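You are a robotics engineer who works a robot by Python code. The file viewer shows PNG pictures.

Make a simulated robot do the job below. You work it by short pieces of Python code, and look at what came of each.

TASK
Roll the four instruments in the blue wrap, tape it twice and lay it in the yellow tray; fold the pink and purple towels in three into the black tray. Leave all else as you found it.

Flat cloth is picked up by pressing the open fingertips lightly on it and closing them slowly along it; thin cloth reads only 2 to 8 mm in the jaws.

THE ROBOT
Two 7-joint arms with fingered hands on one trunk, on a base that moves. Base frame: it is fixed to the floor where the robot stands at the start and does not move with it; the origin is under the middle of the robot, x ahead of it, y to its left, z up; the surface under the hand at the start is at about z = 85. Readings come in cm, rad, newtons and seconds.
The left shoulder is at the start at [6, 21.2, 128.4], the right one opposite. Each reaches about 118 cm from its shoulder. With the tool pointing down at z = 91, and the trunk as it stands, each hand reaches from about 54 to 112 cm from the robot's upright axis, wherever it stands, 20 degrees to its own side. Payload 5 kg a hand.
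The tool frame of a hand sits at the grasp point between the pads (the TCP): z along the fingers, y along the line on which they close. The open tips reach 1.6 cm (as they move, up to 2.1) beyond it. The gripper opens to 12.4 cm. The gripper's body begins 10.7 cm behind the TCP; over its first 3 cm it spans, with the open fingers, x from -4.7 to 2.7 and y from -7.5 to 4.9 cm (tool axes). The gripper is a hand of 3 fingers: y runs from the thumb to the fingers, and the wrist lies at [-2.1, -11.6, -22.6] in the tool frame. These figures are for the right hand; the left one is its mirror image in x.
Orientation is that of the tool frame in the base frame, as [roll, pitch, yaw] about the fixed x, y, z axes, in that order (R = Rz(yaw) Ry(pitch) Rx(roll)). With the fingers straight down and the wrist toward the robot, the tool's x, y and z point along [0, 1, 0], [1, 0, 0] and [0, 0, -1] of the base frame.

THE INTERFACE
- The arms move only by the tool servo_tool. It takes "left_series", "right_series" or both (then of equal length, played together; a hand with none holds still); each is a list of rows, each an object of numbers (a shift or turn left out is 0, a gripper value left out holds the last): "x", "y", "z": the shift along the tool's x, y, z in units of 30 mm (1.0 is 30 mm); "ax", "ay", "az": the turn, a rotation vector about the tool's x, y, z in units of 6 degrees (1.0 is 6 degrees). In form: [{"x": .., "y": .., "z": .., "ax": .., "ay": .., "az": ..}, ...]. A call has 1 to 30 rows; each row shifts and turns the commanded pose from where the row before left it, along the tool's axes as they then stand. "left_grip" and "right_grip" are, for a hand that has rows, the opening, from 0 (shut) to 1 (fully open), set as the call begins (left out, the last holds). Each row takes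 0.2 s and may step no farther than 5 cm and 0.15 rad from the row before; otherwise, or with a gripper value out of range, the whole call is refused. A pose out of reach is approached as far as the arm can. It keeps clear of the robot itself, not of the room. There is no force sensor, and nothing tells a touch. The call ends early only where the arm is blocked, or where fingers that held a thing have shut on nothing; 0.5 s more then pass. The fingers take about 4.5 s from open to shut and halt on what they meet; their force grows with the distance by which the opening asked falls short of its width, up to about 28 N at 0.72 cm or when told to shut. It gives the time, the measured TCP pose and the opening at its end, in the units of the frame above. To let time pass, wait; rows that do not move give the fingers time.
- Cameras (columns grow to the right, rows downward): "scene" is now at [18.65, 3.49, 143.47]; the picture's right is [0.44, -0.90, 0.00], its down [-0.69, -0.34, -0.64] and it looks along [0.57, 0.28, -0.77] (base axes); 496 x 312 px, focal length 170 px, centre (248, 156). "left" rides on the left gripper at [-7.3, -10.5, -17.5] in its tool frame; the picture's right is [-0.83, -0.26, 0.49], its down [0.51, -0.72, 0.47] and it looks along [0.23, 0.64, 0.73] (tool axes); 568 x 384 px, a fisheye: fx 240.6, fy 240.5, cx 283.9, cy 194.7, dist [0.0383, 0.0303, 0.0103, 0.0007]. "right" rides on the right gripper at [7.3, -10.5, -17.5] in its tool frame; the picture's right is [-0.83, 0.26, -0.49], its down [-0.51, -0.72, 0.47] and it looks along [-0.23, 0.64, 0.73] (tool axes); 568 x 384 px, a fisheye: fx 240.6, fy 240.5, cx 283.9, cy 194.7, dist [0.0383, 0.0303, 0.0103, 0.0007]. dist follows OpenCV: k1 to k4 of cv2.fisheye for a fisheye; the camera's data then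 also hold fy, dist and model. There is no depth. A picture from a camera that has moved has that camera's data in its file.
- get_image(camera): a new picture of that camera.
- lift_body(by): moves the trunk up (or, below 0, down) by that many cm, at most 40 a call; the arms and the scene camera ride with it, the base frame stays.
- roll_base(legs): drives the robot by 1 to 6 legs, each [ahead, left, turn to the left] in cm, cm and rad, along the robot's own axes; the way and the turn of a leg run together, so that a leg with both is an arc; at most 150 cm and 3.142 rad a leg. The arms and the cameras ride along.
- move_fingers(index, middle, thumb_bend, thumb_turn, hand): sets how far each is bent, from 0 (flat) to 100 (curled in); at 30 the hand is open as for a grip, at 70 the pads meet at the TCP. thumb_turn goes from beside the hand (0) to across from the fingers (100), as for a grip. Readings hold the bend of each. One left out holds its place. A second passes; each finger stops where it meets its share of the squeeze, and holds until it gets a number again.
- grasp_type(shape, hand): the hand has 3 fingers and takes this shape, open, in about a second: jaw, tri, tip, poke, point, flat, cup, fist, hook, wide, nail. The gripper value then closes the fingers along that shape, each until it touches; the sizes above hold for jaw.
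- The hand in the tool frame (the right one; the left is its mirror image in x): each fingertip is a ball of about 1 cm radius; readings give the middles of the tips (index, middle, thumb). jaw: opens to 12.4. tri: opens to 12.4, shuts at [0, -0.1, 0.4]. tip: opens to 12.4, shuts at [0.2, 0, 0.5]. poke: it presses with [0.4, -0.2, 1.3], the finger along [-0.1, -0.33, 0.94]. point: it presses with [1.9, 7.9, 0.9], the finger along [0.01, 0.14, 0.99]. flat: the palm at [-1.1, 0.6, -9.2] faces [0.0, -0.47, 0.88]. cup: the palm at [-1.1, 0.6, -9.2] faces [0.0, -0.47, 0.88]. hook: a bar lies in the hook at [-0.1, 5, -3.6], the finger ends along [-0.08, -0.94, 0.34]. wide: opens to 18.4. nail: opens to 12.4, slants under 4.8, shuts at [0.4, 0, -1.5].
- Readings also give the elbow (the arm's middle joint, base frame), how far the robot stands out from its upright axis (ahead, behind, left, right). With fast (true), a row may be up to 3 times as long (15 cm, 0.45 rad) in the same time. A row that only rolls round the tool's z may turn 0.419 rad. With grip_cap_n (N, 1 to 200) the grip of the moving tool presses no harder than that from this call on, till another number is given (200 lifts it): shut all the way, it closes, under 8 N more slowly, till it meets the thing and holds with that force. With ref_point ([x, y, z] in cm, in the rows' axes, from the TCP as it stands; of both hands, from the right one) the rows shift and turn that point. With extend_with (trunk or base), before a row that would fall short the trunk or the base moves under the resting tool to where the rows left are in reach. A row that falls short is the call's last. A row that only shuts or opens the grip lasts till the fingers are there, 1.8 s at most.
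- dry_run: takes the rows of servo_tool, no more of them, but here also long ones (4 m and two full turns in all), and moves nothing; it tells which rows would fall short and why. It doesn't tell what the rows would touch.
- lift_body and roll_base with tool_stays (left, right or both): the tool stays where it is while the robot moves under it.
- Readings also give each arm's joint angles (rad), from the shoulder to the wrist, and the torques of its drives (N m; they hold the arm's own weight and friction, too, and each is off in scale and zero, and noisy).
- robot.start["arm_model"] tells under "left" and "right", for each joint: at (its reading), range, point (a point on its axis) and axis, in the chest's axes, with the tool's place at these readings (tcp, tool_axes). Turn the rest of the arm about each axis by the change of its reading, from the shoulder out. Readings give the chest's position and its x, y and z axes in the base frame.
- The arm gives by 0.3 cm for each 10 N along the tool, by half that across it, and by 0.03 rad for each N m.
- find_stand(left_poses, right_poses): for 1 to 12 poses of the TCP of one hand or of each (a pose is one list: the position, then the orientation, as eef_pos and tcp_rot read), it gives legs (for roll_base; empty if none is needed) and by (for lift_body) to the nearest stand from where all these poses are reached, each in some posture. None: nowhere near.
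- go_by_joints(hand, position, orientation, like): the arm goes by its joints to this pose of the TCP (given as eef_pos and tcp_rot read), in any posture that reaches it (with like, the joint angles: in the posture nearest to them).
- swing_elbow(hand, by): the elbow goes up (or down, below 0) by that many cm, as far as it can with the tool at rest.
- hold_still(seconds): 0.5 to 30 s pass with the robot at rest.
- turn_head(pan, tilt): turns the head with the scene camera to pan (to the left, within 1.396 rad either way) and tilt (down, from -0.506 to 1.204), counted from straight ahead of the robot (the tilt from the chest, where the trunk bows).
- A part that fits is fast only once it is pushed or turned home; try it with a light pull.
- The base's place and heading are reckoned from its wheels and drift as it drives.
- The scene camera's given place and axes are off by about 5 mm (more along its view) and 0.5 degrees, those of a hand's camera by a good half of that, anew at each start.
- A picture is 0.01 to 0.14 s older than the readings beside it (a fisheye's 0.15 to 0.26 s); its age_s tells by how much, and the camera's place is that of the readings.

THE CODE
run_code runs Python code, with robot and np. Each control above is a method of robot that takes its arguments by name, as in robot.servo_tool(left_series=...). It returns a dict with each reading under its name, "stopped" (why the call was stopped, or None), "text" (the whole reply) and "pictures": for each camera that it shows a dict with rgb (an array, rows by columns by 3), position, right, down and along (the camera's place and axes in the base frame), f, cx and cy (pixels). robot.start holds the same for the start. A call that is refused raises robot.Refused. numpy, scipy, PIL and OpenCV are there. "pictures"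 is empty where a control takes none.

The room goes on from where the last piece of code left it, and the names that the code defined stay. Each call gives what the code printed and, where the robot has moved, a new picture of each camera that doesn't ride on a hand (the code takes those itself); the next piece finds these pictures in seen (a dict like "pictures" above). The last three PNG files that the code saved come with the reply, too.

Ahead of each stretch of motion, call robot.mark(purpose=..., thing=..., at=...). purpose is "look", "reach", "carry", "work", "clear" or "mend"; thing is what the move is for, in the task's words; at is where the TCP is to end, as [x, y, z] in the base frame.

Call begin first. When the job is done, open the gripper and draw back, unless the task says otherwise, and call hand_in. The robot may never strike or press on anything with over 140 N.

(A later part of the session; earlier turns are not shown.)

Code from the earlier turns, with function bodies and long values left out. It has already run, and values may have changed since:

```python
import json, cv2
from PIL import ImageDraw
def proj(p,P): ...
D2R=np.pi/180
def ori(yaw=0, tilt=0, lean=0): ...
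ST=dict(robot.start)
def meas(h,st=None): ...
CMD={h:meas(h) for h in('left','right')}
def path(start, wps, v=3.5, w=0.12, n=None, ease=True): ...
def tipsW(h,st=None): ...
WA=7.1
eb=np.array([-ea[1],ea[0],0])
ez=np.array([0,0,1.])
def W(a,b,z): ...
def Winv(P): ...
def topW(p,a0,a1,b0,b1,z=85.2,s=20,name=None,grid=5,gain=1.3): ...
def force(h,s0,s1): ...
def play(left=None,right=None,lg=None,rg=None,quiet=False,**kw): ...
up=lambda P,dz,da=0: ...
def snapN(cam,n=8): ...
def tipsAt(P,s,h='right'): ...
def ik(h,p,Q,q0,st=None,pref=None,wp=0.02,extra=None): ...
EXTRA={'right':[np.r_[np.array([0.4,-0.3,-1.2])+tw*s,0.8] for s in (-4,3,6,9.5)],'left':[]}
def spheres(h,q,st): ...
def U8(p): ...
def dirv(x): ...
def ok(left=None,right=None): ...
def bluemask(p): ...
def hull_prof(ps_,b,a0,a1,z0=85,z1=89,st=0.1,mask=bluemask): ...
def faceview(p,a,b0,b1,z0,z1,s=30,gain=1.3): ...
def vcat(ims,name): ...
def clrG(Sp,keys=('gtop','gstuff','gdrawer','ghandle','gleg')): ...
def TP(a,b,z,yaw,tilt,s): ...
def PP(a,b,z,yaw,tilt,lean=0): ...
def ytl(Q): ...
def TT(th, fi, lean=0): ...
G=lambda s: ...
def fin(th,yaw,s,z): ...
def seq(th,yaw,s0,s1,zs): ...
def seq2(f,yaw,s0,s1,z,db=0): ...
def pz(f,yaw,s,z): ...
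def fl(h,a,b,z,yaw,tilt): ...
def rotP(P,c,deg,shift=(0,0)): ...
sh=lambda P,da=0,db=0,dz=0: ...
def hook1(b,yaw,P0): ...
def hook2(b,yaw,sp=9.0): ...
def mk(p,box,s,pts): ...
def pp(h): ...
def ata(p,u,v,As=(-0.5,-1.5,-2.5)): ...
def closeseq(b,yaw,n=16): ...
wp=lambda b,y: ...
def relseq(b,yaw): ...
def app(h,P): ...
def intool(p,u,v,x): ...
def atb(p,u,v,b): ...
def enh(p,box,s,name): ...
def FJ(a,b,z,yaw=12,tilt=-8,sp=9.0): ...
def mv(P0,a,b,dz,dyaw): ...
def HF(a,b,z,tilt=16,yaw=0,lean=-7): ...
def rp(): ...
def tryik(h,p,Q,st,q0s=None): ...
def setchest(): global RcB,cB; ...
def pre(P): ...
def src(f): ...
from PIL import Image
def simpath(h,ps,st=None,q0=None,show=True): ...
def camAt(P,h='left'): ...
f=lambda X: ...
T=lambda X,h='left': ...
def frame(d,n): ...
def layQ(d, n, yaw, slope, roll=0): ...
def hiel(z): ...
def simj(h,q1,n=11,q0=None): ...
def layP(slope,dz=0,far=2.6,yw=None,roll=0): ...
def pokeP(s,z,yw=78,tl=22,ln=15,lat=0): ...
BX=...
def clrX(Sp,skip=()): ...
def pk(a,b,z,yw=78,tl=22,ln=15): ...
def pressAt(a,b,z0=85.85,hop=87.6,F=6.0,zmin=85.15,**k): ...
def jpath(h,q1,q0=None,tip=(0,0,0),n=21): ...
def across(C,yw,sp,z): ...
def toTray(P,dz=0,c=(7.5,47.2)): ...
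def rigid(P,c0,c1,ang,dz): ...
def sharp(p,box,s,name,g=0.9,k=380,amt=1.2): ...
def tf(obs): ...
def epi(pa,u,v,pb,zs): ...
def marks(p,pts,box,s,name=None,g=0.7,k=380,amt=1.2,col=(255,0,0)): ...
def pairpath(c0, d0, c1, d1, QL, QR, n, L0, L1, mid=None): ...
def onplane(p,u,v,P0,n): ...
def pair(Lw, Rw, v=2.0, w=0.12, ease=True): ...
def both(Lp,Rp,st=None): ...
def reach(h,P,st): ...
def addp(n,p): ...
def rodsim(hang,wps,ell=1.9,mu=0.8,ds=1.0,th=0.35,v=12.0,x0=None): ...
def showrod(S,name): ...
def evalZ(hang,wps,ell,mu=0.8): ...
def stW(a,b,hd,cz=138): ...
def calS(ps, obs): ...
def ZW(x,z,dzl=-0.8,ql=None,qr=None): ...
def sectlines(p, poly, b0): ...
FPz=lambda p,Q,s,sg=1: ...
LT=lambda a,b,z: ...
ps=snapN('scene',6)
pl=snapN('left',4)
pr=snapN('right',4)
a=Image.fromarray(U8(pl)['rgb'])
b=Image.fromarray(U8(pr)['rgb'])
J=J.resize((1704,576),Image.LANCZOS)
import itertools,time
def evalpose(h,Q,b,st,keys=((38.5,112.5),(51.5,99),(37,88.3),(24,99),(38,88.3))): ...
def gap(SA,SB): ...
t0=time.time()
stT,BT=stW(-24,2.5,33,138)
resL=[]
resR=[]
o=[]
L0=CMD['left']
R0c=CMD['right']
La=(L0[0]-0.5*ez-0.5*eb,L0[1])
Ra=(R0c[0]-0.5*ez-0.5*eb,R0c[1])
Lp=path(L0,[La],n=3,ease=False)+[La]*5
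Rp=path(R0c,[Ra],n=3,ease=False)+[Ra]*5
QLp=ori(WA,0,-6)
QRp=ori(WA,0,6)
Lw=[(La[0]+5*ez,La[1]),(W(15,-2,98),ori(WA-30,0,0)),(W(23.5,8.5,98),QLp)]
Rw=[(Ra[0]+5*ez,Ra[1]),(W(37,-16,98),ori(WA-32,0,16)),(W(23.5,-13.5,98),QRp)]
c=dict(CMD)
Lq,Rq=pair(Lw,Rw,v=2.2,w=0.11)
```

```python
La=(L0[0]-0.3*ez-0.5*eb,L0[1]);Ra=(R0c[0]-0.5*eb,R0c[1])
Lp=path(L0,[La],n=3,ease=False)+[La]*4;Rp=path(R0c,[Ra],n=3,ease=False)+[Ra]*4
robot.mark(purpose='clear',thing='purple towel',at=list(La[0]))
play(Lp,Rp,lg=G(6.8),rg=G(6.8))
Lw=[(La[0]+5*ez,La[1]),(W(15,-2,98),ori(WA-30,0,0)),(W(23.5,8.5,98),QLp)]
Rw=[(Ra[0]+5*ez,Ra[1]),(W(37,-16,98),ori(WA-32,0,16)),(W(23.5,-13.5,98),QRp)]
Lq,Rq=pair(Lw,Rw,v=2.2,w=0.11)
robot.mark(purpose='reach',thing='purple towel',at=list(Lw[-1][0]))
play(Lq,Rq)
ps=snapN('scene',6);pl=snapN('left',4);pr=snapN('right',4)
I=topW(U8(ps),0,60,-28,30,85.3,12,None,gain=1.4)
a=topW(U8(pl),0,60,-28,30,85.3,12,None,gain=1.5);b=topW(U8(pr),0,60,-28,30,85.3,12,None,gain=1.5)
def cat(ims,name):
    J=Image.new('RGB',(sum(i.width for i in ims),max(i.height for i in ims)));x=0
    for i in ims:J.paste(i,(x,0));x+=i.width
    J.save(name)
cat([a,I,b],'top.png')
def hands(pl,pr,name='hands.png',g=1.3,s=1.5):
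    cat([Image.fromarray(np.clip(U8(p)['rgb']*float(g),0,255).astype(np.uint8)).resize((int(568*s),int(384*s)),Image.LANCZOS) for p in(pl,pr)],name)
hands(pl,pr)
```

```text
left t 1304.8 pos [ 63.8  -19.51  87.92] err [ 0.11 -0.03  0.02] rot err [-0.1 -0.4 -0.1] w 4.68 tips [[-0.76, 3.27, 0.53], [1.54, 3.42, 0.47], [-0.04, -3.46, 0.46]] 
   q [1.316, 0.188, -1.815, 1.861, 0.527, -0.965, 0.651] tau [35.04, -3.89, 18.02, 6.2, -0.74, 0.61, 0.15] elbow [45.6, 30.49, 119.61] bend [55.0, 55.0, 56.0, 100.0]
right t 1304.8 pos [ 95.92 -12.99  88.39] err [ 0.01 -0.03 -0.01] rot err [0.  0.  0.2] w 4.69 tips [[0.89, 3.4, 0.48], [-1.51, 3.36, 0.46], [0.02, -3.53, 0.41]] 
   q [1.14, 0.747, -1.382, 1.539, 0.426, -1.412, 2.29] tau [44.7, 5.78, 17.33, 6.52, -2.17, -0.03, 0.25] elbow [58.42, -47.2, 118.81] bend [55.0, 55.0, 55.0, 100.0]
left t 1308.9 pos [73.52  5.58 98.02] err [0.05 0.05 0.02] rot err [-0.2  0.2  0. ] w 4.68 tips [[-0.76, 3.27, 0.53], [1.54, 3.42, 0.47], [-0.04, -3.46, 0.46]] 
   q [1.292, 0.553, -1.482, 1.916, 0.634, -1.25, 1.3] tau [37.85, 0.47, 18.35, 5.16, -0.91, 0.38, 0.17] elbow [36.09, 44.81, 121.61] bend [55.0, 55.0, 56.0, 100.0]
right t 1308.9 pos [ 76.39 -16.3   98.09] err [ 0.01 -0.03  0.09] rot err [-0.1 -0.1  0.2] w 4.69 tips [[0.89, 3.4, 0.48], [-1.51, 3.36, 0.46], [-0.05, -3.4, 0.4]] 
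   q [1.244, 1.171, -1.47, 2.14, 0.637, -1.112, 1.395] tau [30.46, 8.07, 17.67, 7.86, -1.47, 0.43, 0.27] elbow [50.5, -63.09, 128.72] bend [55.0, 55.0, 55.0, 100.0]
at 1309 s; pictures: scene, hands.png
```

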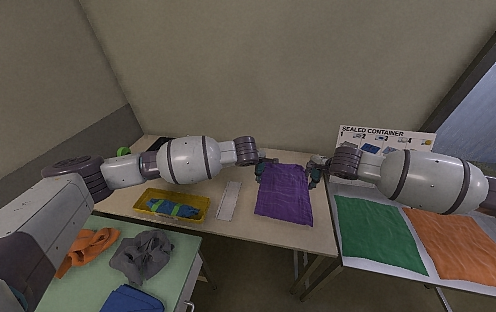

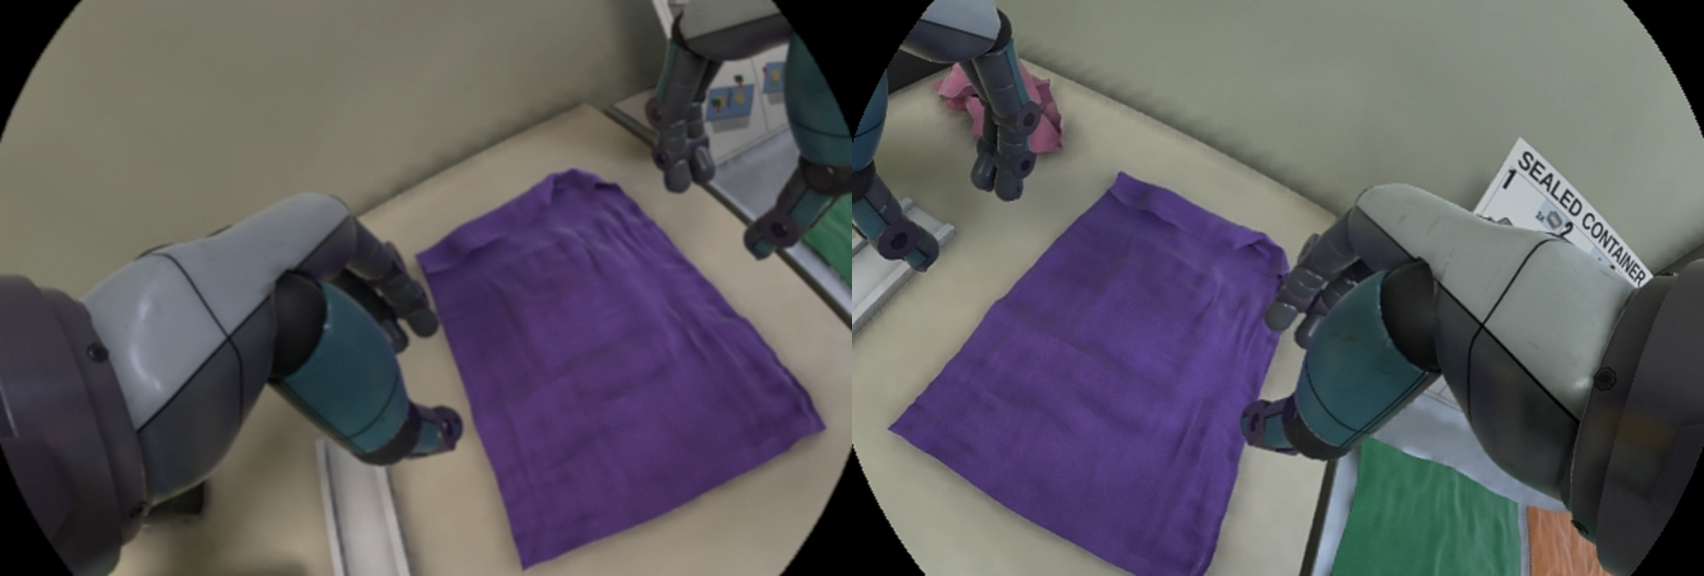

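```python
a=topW(U8(pl),5,55,-22,16,85.3,16,None,gain=1.6);b=topW(U8(pr),5,55,-22,16,85.3,16,None,gain=1.6);I=topW(U8(ps),5,55,-22,16,85.3,16,None,gain=1.4)
cat([a,I,b],'top2.png')
```

```text
at 1309 s; pictures: top2.png
```

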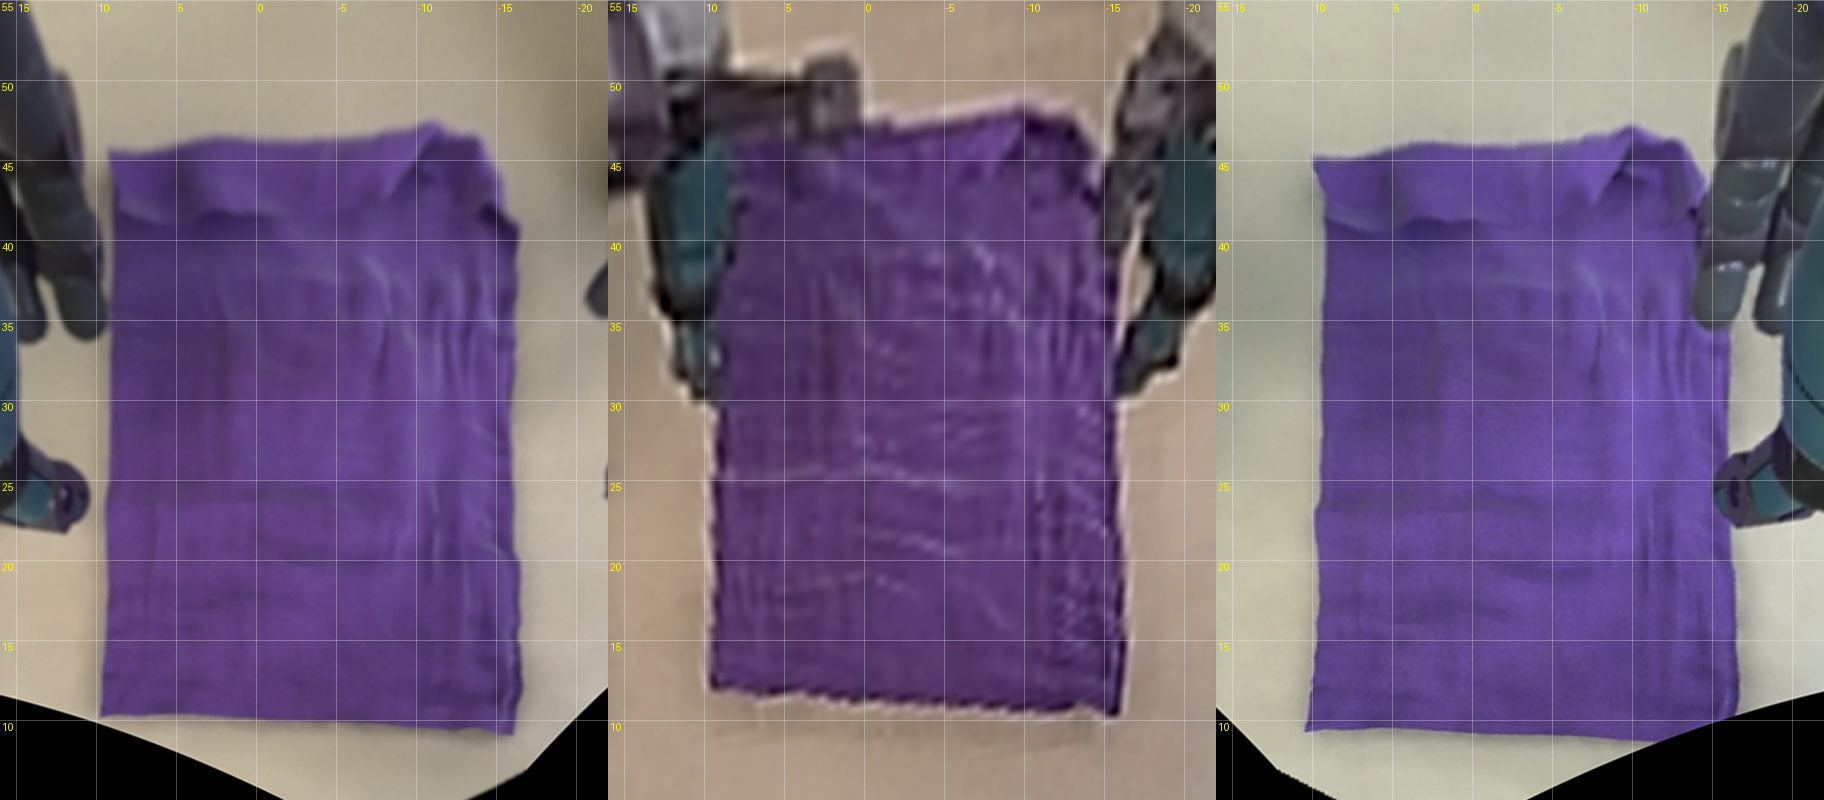

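```python
aL,bL,aR,bR=23.2,7.0,21.9,-13.7
yw=-2.5
def ridge(a,b,yw,lean,zt=85.9,zf=85.85,sp=6.8):
    n_=np.array([np.cos(yw*D2R),np.sin(yw*D2R)]);t=np.array([a,b])-n_*sp/2;g=np.array([a,b])+n_*sp/2
    return TT((t[0],t[1],zt),(g[0],g[1],zf),lean)
PL=ridge(aL,bL,yw,-6);PR=ridge(aR,bR,yw,6)
print(tipsAt(PL,6.8,'left'),tipsAt(PR,6.8,'right'),ytl(PL[1]),ytl(PR[1]))
Lq,Rq=pair([up(PL,3),up(PL,0.8)],[up(PR,3),up(PR,0.8)],v=2.0)
both(Lq,Rq)
robot.mark(purpose='reach',thing='purple towel',at=list(PL[0]))
play(Lq,Rq,quiet=True)
s0=dict(ST)
play([up(PL,0.4),PL,PL],[up(PR,0.4),PR,PR],quiet=True)
for h in('left','right'):print(h,[Winv(t).round(2) for t in tipsW(h)],force(h,s0,ST),(meas(h)[0]-CMD[h][0]).round(2))
pl=snapN('left',3);pr=snapN('right',3);hands(pl,pr)
```

```text
[[26.44  6.05 85.95]
 [26.67  8.43 85.68]
 [19.7   7.16 85.93]] [[ 25.21 -13.04  85.95]
 [ 25.23 -15.43  85.68]
 [ 18.4  -13.55  85.93]] (np.float64(-2.5), np.float64(0.4), np.float64(-6.0)) (np.float64(-2.5), np.float64(0.4), np.float64(6.0))
left err [0. 0.] q [ 1.17  0.51 -1.56  1.8   0.48 -1.11  1.31] elbow [-10.  50. 116.] clr (9.6, 'rack', 12) (2.1, 'table', 12)
right err [0. 0.] q [ 1.09  1.11 -1.53  2.06  0.4  -1.04  1.56] elbow [ -8. -55. 124.] clr (9.4, 'ntab', 12) (2.1, 'table', 12)
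between hands 3.4 rows 8
left [array([26.46,  6.11, 86.14]), array([26.72,  8.43, 86.09]), array([19.76,  7.12, 86.03])] [0.7 0.8 6.5] [0.02 0.02 0.22]
right [array([ 25.32, -12.97,  86.27]), array([ 25.19, -15.36,  86.04]), array([ 18.49, -13.65,  86.18])] [ 1.1 -1.   6.4] [-0.01 -0.03  0.3 ]
at 1312 s; pictures: scene, hands.png
```

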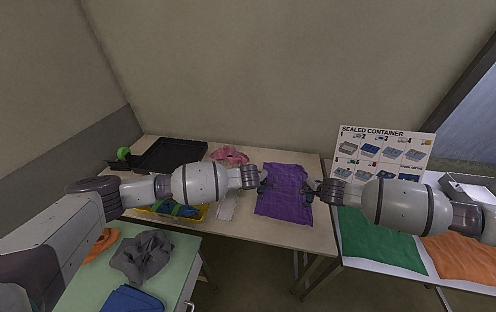

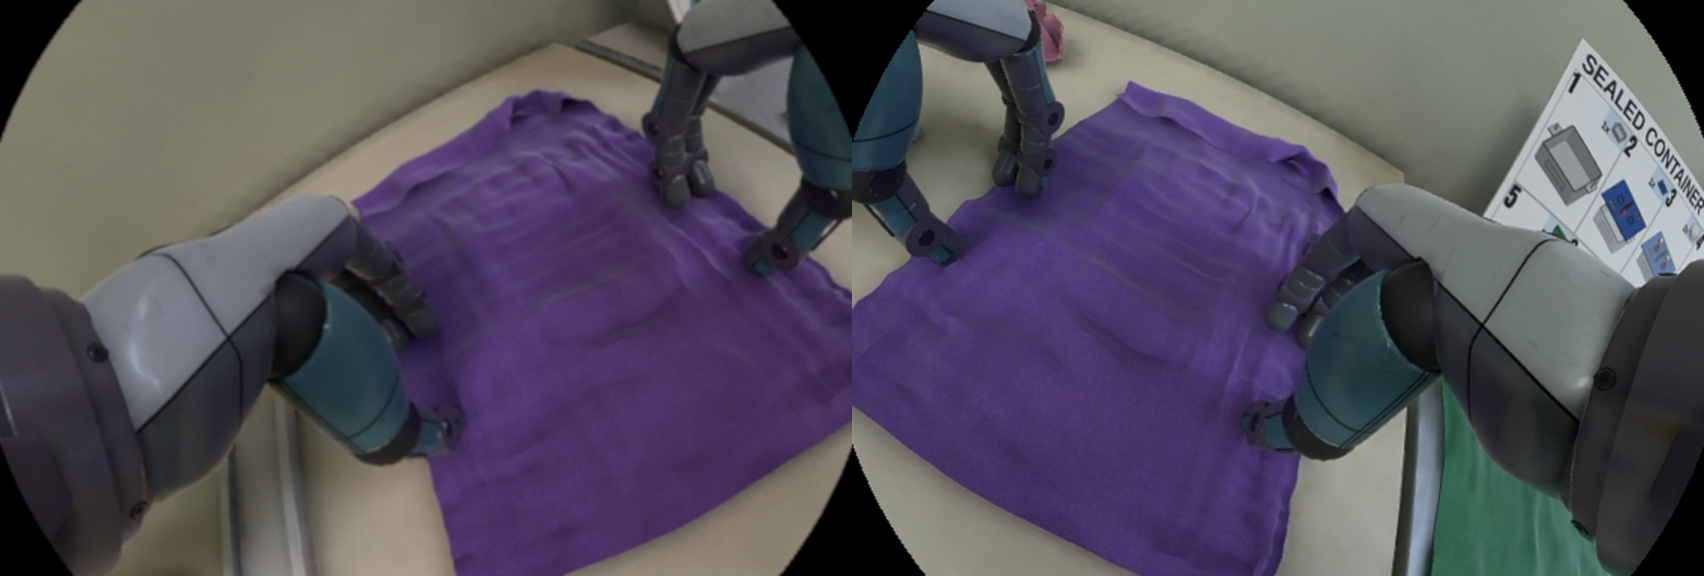

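```python
PL2=up(PL,-0.15);PR2=up(PR,-0.12)
robot.mark(purpose='reach',thing='purple towel',at=list(PL2[0]))
play([PL2]*11,[PR2]*11,lg=0,rg=0,grip_cap_n=22)
for h in('left','right'):print(h,[Winv(t).round(2) for t in tipsW(h)],force(h,s0,ST),(meas(h)[0]-CMD[h][0]).round(2))
pl=snapN('left',3);pr=snapN('right',3);hands(pl,pr)
```

```text
left t 1314.4 pos [73.4   4.04 86.57] err [ 0.04 -0.01  0.4 ] rot err [-0.1 -0.2  0. ] w 0.0 tips [[-0.86, 0.55, 0.58], [1.56, 0.53, 0.39], [0.0, -1.38, 0.49]] 
   q [1.162, 0.508, -1.55, 1.791, 0.468, -1.1, 1.304] tau [31.87, 2.89, 14.02, 4.99, -0.61, 0.12, 0.13] elbow [35.12, 42.39, 115.89] bend [69.0, 71.0, 70.0, 100.0]
right t 1314.4 pos [ 74.76 -16.73  86.64] err [-0.06 -0.    0.44] rot err [0.  0.  0.3] w 0.0 tips [[0.92, 0.57, 0.55], [-1.52, 0.37, 0.35], [-0.05, -1.21, 0.53]] 
   q [1.084, 1.112, -1.531, 2.047, 0.396, -1.031, 1.559] tau [24.35, 9.45, 12.77, 5.95, -0.58, 0.44, 0.12] elbow [50.29, -61.71, 123.89] bend [68.0, 71.0, 70.0, 100.0]
left [array([23.75,  6.09, 86.09]), array([23.83,  8.51, 86.02]), array([21.86,  7.04, 86.07])] [-1.   0.4  7. ] [ 0.04 -0.01  0.4 ]
right [array([ 22.44, -12.79,  86.19]), array([ 22.15, -15.23,  86.14]), array([ 20.63, -13.69,  86.1 ])] [-2.8 -3.  12.7] [-0.06 -0.    0.44]
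at 1315 s; pictures: scene, hands.png
```

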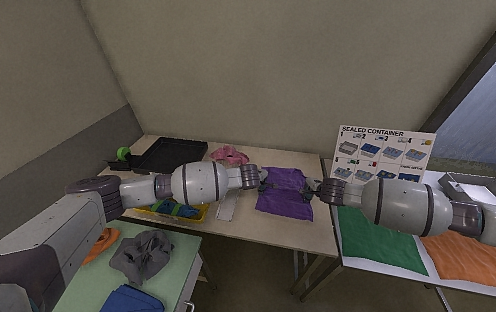

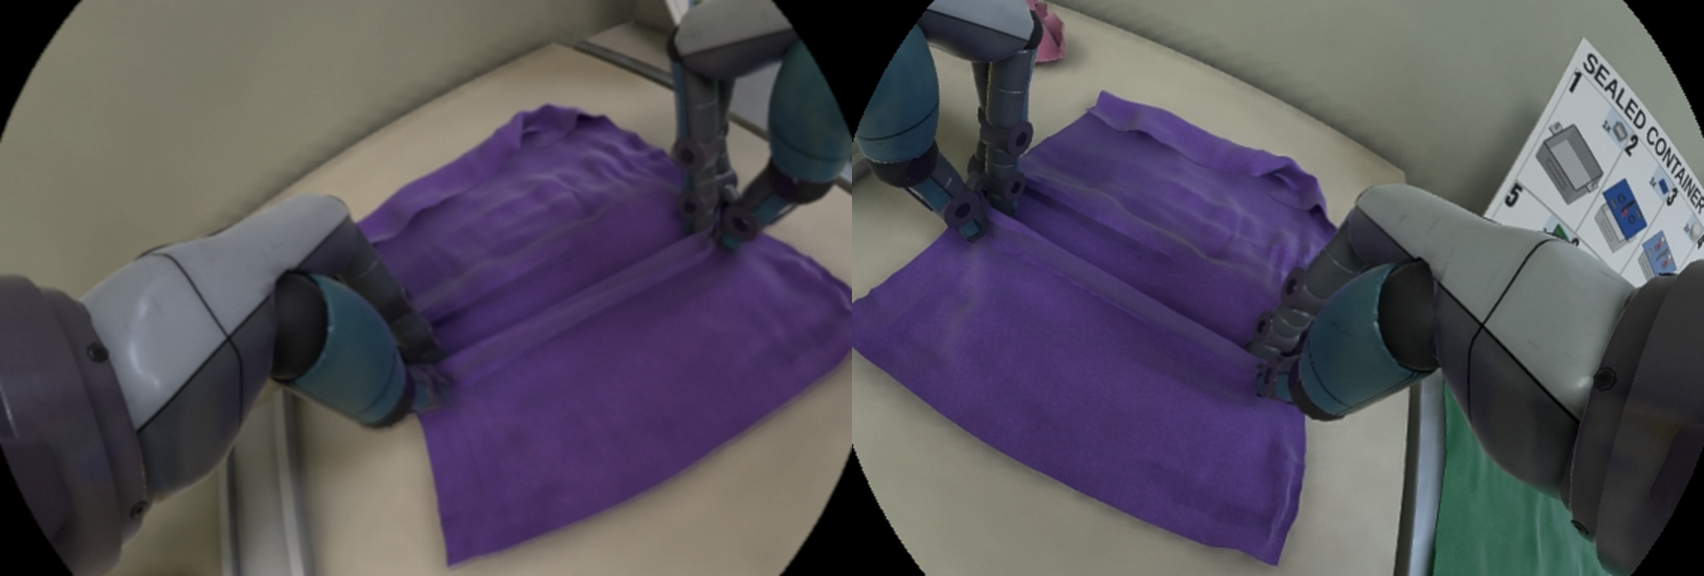

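```python
robot.mark(purpose='carry',thing='purple towel',at=list(PL[0]+7*ez))
Lq,Rq=pair([sh(PL,0,0,1.5),sh(PL,0.5,0,7)],[sh(PR,0,0,1.5),sh(PR,0.8,0,7)],v=1.4)
play(Lq,Rq,quiet=True)
pl=snapN('left',3);pr=snapN('right',3);hands(pl,pr)
```

```text
at 1317 s; pictures: scene, hands.png
```

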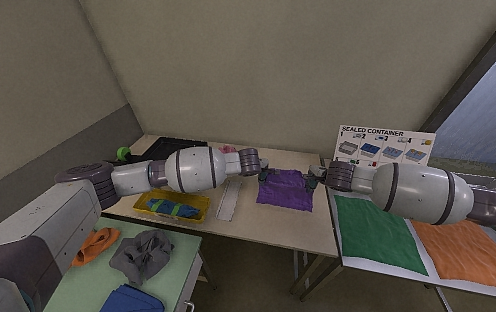

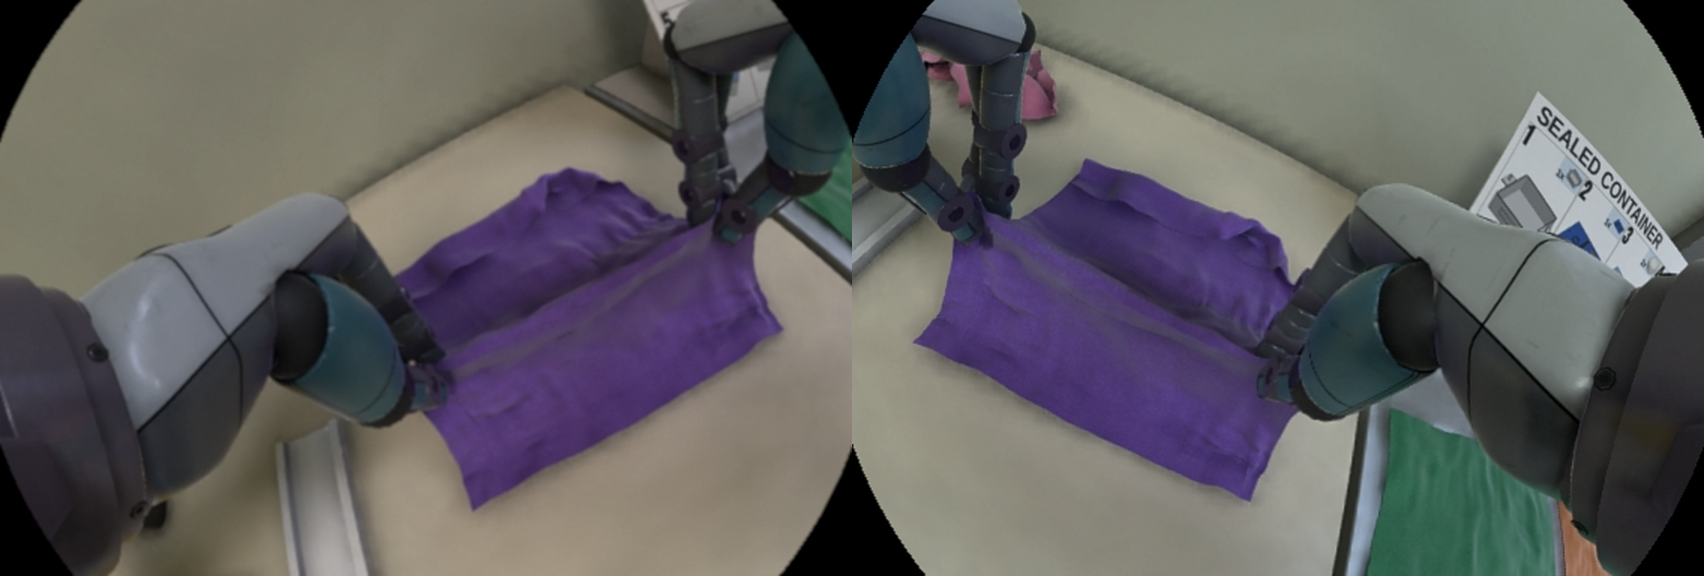

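```python
QLt=ori(WA,14,-2);QRt=ori(WA,14,12)
Lw=[(W(26,8.0,105),ori(WA-2,6,-6)),(W(27,10.4,119),ori(WA-6,12,-4))]
Rw=[(W(25.6,-12.75,105),ori(WA-2,6,8)),(W(25.6,-10.35,119),ori(WA-6,12,10))]
Lq,Rq=pair(Lw,Rw,v=2.0);both(Lq,Rq);print(ok(Lq,Rq))
print(np.linalg.norm(CMD['left'][0]-CMD['right'][0]),np.linalg.norm(Lw[-1][0]-Rw[-1][0]))
```

```text
left err [0. 0.] q [ 1.52  0.61 -1.35  2.02  0.75 -1.3   1.18] elbow [ -7.  55. 131.] clr (12.8, 'rack', 12) (9.1, 'table', 12)
right err [0. 0.] q [ 1.46  1.15 -1.31  2.29  0.71 -1.4   1.52] elbow [ -6. -56. 134.] clr (13.5, 'ntab', 12) (9.1, 'table', 12)
between hands 3.4 rows 16
True
20.807762387599887 20.79717528896653
at 1317 s; pictures: scene
```

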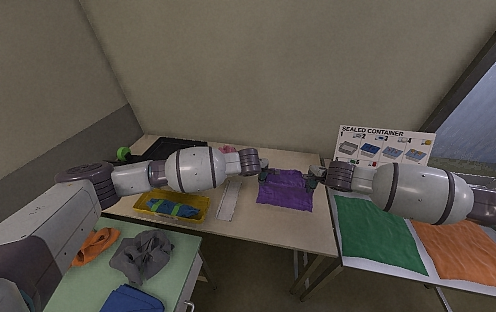

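```python
robot.mark(purpose='carry',thing='purple towel',at=list(Lw[-1][0]))
play(Lq,Rq)
ps=snapN('scene',5);pl=snapN('left',3);pr=snapN('right',3);hands(pl,pr)
sharp(ps,(200,90,380,260),5,'sc.png')
```

```text
left t 1320.5 pos [ 76.64   7.89 118.99] err [-0.05  0.01 -0.01] rot err [-0.3 -0.1 -0. ] w 0.0 tips [[-0.48, 0.7, 0.58], [1.49, 0.41, 0.32], [0.21, -1.1, 0.36]] 
   q [1.517, 0.614, -1.353, 2.021, 0.747, -1.293, 1.18] tau [38.62, 1.3, 19.22, 0.91, -1.22, 0.77, 0.07] elbow [36.6, 47.7, 131.4] bend [67.0, 72.0, 70.0, 100.0]
right t 1320.5 pos [ 78.05 -12.88 118.97] err [ 0.01 -0.01 -0.03] rot err [-0.3  0.3 -0. ] w 0.0 tips [[0.58, 0.71, 0.57], [-1.55, 0.3, 0.34], [-0.04, -1.02, 0.42]] 
   q [1.477, 1.147, -1.318, 2.285, 0.716, -1.407, 1.515] tau [31.09, 3.18, 17.88, 1.32, -2.09, 0.43, 0.27] elbow [52.91, -61.78, 133.8] bend [68.0, 72.0, 70.0, 100.0]
at 1323 s; pictures: scene, hands.png, sc.png
```

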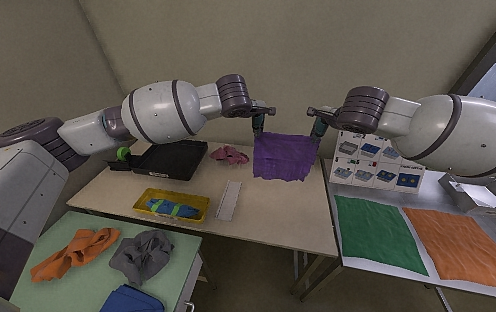

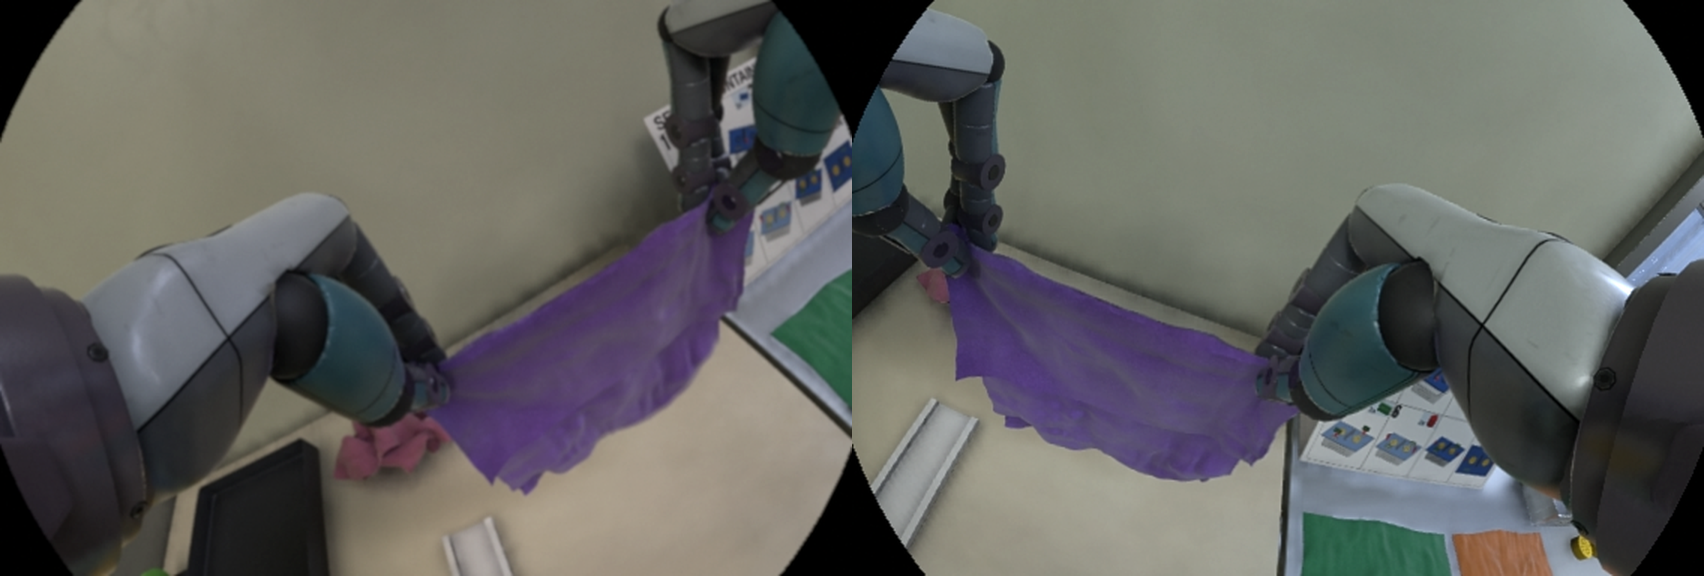

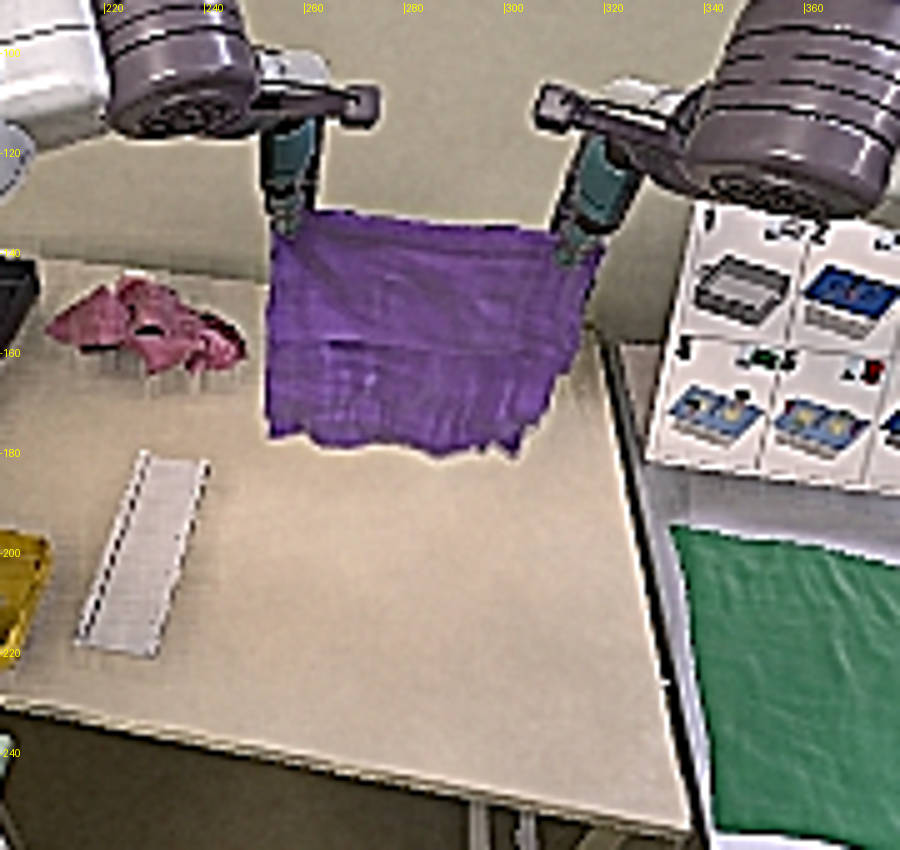

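```python
def front(p,A,B,z0,z1,m=7,s=20,off=0,gain=1.4):
    d=(B-A).copy();d[2]=0;Ln=np.linalg.norm(d);d/=Ln;nrm=np.cross(ez,d)
    xs=-m+(np.arange(int((Ln+2*m)*s))+.5)/s;zs=z1-(np.arange(int((z1-z0)*s))+.5)/s
    Z,X=np.meshgrid(zs,xs,indexing='ij');P=np.r_[A[:2],0]+nrm*off+X[...,None]*d+Z[...,None]*ez
    uv=proj(p,P).astype(np.float32)
    im=np.clip(cv2.remap(p['rgb'],uv[...,0],uv[...,1],cv2.INTER_CUBIC)*float(gain),0,255).astype(np.uint8)
    I=Image.fromarray(im);D=ImageDraw.Draw(I,'RGBA')
    for z in range(int(np.ceil(z0/5))*5,int(z1)+1,5):D.line([(0,(z1-z)*s),(I.width,(z1-z)*s)],fill=(255,255,255,70));D.text((2,(z1-z)*s),str(z),fill=(255,255,0,255))
    for x in range(-5,int(Ln+m)+1,5):D.line([((x+m)*s,0),((x+m)*s,I.height)],fill=(255,255,255,70));D.text(((x+m)*s+2,2),str(x),fill=(255,255,0,255))
    for T in(A,B):
        x=(T-A)@d;D.ellipse([(x+m)*s-4,(z1-T[2])*s-4,(x+m)*s+4,(z1-T[2])*s+4],outline=(255,0,0,255))
    return I
A_=meas('left')[0];B_=meas('right')[0]
cat([front(U8(p),A_,B_,86,125,s=17,gain=g) for p,g in((pl,1.6),(ps,1.4),(pr,1.6))],'fr.png')
```

```text
at 1323 s; pictures: fr.png
```

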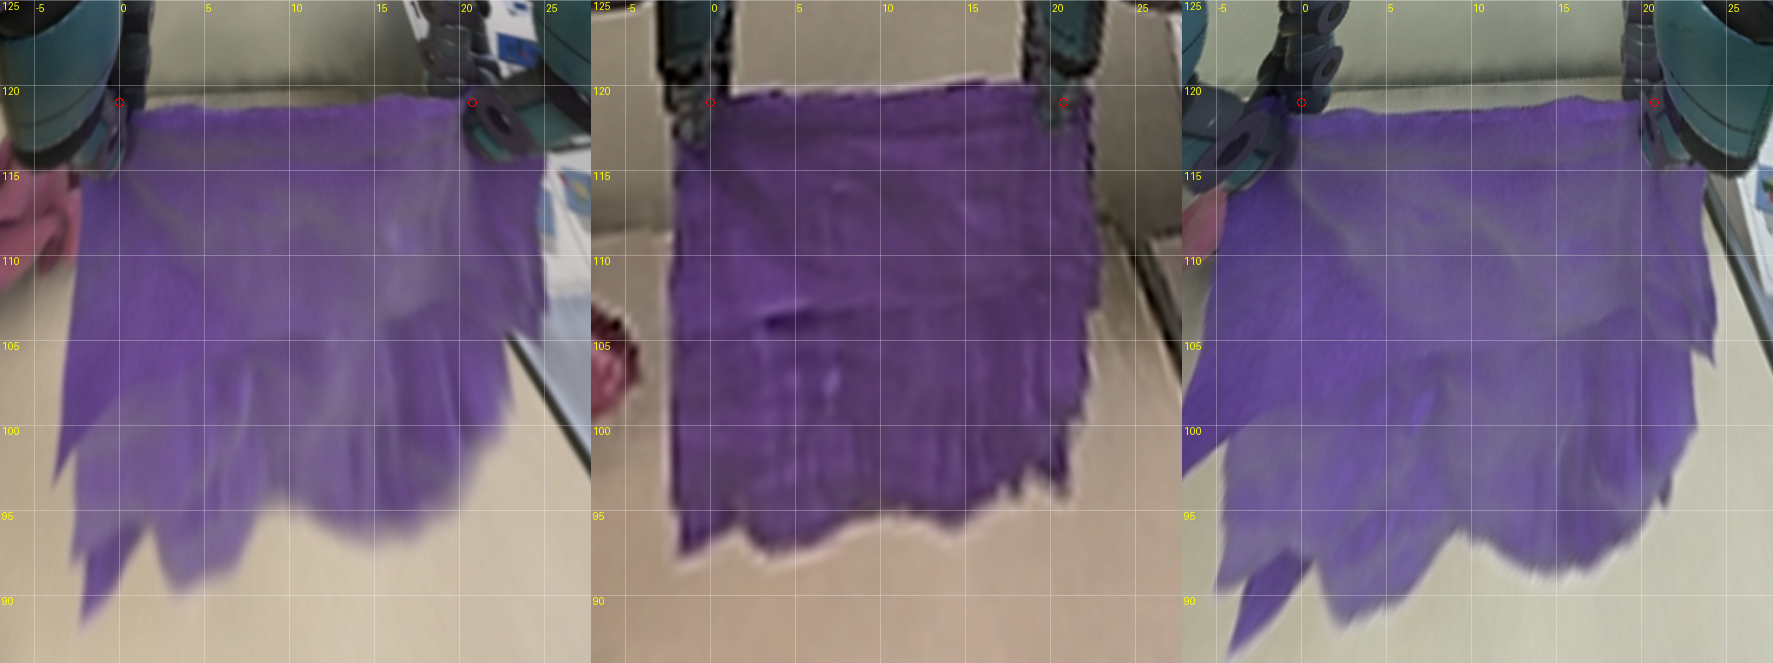

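```python
ps=snapN('scene',6);pl=snapN('left',4);pr=snapN('right',4)
sharp(ps,(240,120,330,190),11,'sc.png')
sharp(pl,(270,110,520,350),4,'l.png');sharp(pr,(50,130,320,340),4,'r.png')
```

```text
at 1323 s; pictures: sc.png, l.png, r.png
```

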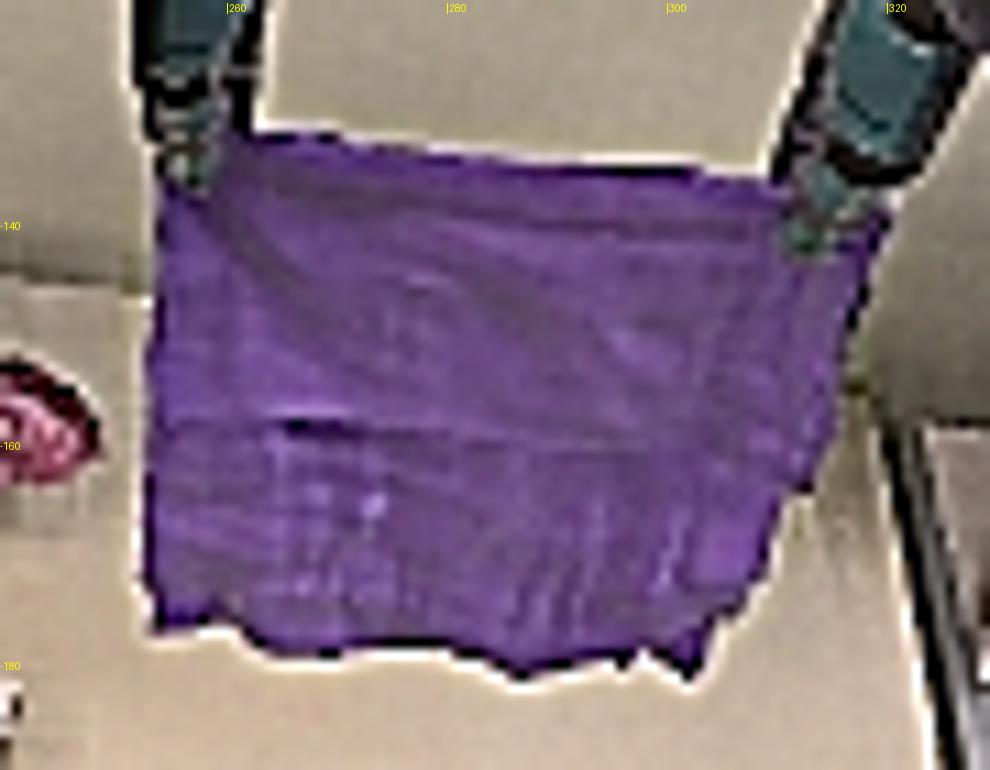

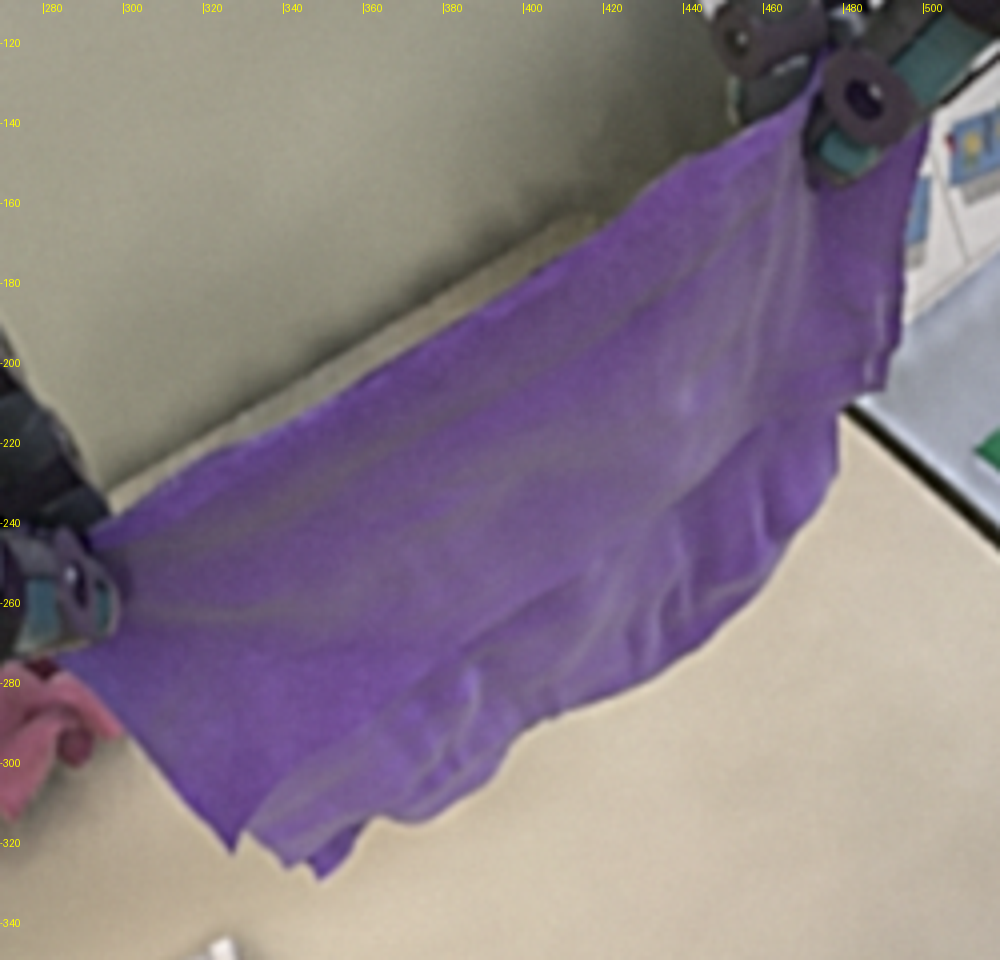

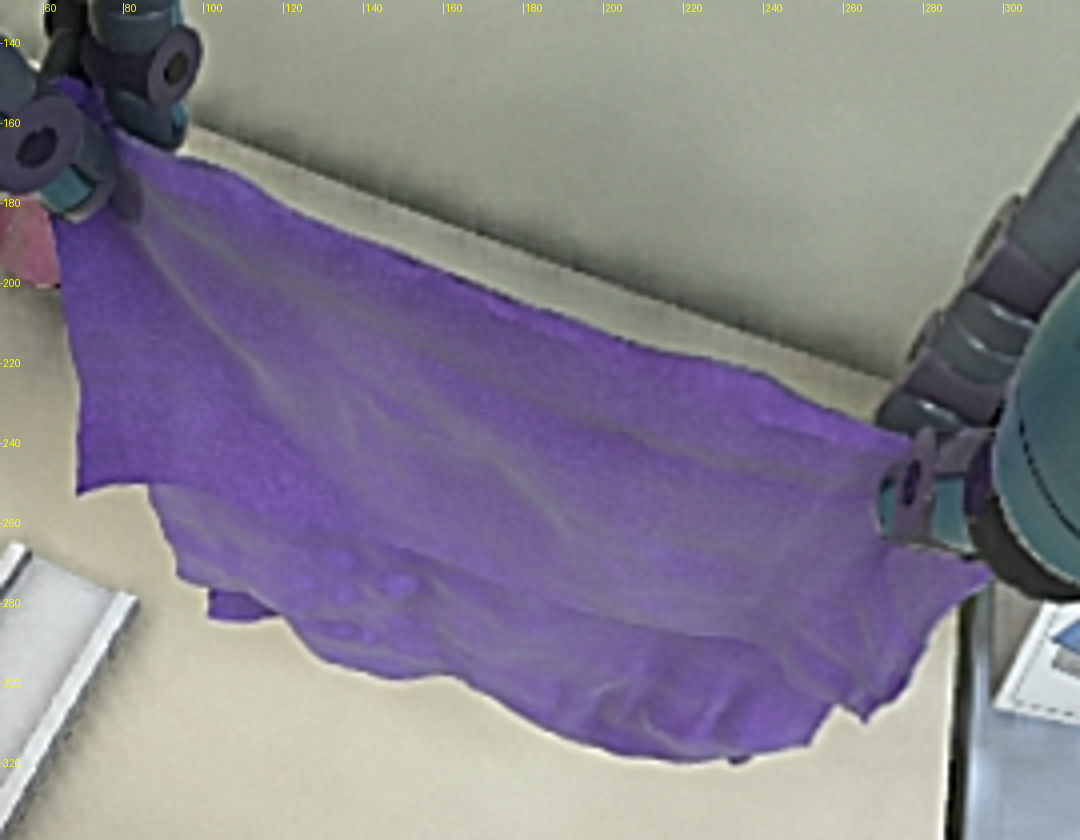

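```python
tl=tipsW('left')[2];tr=tipsW('right')[2]
print(proj(ps,tl),proj(ps,tr))
pc=calS(ps,[(tl,256.3,134.2),(tr,312.8,140.0)])
for nm,obs in dict(SL=[(pl,327.3,322.5),(pr,68.5,253),(pc,253.3,158.5)],SR=[(pl,490,207),(pr,265.5,309.5),(pc,312.8,164)],LL=[(pl,349,329),(pr,101.5,284),(pc,253.5,177)],LR=[(pr,233.5,320),(pc,302,181.3)],
   bulgeL=[(pl,373,315.5),(pr,135,296),(pc,266,179)],bulgeR=[(pl,445,271),(pr,212,319),(pc,286.5,181)],kinkL=[(pl,341,326),(pr,94,273)]).items():
    print(nm,end=' ');tf(obs)
print(f(tl),f(tr))
```

```text
[258.20055854 134.39623642] [314.87724693 142.28661982]
SL [ 22.24  11.35 109.01] [0.2  0.24 0.04] dist from right tcp 24.1
SR [ 24.12 -12.62 107.1 ] [0.12 0.15 0.06] dist from right tcp 12.2
LL [25.01 11.63 94.72] [0.31 0.32 0.02] dist from right tcp 32.7
LR [ 26.25 -11.11  93.68] [0.16 0.16] dist from right tcp 25.3
bulgeL [25.65  6.34 93.28] [1.05 0.54 0.62] dist from right tcp 30.6
bulgeR [25.33 -5.95 94.18] [0.55 1.63 2.16] dist from right tcp 25.2
kinkL [24.84 11.99 98.54] [0.21 0.21] dist from right tcp 30.3
[ 25.98  10.69 118.39] [ 24.7  -10.2  118.35]
at 1323 s; pictures: none, as the robot has not moved
```

```python
def rod2(short,long_,loop,wps,ell=1.9,mu=0.8,ds=1.0,th=0.35,v=10.0,side=1,floor=0):
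    # wps: (x,z,tilt deg); side=+1: long leg on the far (+x) side
    ns=int(round(short/ds));nl=int(round(long_/ds));k=int(round(loop/ds))
    n=ns+nl+2*k+2;g=981.;dt=2.5e-4
    pin=np.arange(ns,ns+2*k+2);loc=np.array([(-0.4*side,j*ds) for j in range(k+1)]+[(0.4*side,j*ds) for j in range(k,-1,-1)])
    def place(w):
        t=w[2]*D2R;y=np.array([np.cos(t),np.sin(t)]);u=np.array([-np.sin(t),np.cos(t)])
        return np.array(w[:2])+loc[:,:1]*y+loc[:,1:]*u
    X=np.zeros((n,2));X[pin]=place(wps[0])
    X[:ns]=X[ns]-np.c_[np.zeros(ns),np.arange(ns,0,-1)*short/ns];X[pin[-1]+1:]=X[pin[-1]]-np.c_[np.zeros(nl),np.arange(1,nl+1)*long_/nl]
    L0=np.linalg.norm(X[1:]-X[:-1],axis=1);V=np.zeros_like(X);B=g*ell**3;ks=4e6;kc=2e6;snaps=[];I,J=np.triu_indices(n,3)
    for kk in range(len(wps)):
        rel=kk==len(wps)-1
        a=np.array(wps[kk],float);b=a if rel else np.array(wps[kk+1],float);N=int(max(np.linalg.norm((b-a)[:2])/v,0.7 if rel else 0.25)/dt)
        for s in range(N):
            Fo=np.zeros_like(X);Fo[:,1]-=g
            d=X[1:]-X[:-1];l=np.sqrt((d*d).sum(1));u=d/l[:,None];dv=((V[1:]-V[:-1])*u).sum(1)
            t=(ks*(l-L0)+300*dv)[:,None]*u;Fo[:-1]+=t;Fo[1:]-=t
            c=X[2:]-2*X[1:-1]+X[:-2];c=c*B/ds**4;Fo[2:]-=c;Fo[:-2]-=c;Fo[1:-1]+=2*c
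            pen=np.maximum(0,floor+th/2-X[:,1]);Nn=np.maximum(kc*pen*0.2-np.where(pen>0,300*V[:,1],0),0);Fo[:,1]+=Nn;Fo[:,0]-=mu*Nn*np.tanh(V[:,0]/0.5)
            if s%20==0:
                # node against segment
                dd=np.linalg.norm(X[:,None]-(X[1:]+X[:-1])[None]/2,axis=2);Ii,Jj=np.nonzero(dd<1.5);m=(Ii<Jj-1)|(Ii>Jj+2);Ii,Jj=Ii[m],Jj[m]
            if len(Ii):
                w_=np.clip(((X[Ii]-X[Jj])*u[Jj]).sum(1)/l[Jj],0,1)[:,None];e=X[Ii]-X[Jj]-w_*d[Jj];dd=np.sqrt((e*e).sum(1))+1e-9;e/=dd[:,None];fn=3e4*np.maximum(0,0.45-dd)
                tv=V[Ii]-V[Jj]*(1-w_)-V[Jj+1]*w_;tv-=(tv*e).sum(1)[:,None]*e
                ff=fn[:,None]*e-mu*fn[:,None]*np.tanh(tv/0.8);np.add.at(Fo,Ii,ff);np.add.at(Fo,Jj,-ff*(1-w_));np.add.at(Fo,Jj+1,-ff*w_)
            V+=dt*(Fo-6*V);X=X+dt*V
            if not rel:X[pin]=place(a+(b-a)*(s+1)/N);V[pin]=0
        snaps.append(X.copy())
    return snaps
def drawS(Ss,name,x0=30,x1=58,z0=84,z1=114,s=14):
    ims=[]
    for S in Ss:
        I=Image.new('RGB',(int((x1-x0)*s),int((z1-z0)*s)),'white');D=ImageDraw.Draw(I)
        for x in range(int(x0),int(x1)+1):D.line([((x-x0)*s,0),((x-x0)*s,I.height)],fill=(170,170,170) if x%5==0 else (235,235,235))
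        for x in range(int(x0),int(x1)+1):
            if x%5==0:D.text(((x-x0)*s+2,2),str(x),fill=(0,0,0))
        cols=['#aaa','#48f','#0a0','#f80','#a0a','#0aa','#880','#444']
        for i,X in enumerate(S):D.line([((x-x0)*s,(z1-z)*s) for x,z in X],fill='red' if i==len(S)-1 else cols[i%8],width=2)
        ims.append(I)
    cat(ims,name)
t0=time.time();Ss=[]
for ell in(1.2,1.9):
  for wps in([(38.5,111,14),(39.5,109.3,14),(51,97.5,14),(41.5,89.5,26),(39.5,88.2,30)],[(38.5,111,14),(39.5,109.3,14),(51,98.8,14),(46,94.5,18),(41.5,90,26),(39.5,88.2,30)]):
    S=rod2(11.5,25,2,wps,ell=ell,floor=85.3);Ss.append(S);X=S[-1];print(ell,'short hem',X[0].round(1),'tail',X[-1].round(1),'near',X[:20,0].min().round(1),'far',X[:,0].max().round(1),'h',X[:,1].max().round(1))
drawS(Ss,'sim.png');print(time.time()-t0)
```

```text
1.2 short hem [48.1 85.8] tail [38.6 85.5] near 36.6 far 51.2 h 86.5
1.2 short hem [50.1 85.9] tail [38.8 85.5] near 36.6 far 51.3 h 86.4
1.9 short hem [50.1 85.9] tail [38.6 85.5] near 36.7 far 51.2 h 86.6
1.9 short hem [50.1 85.9] tail [38.7 85.5] near 36.6 far 51.2 h 86.7
7.7951979637146
at 1323 s; pictures: sim.png
```

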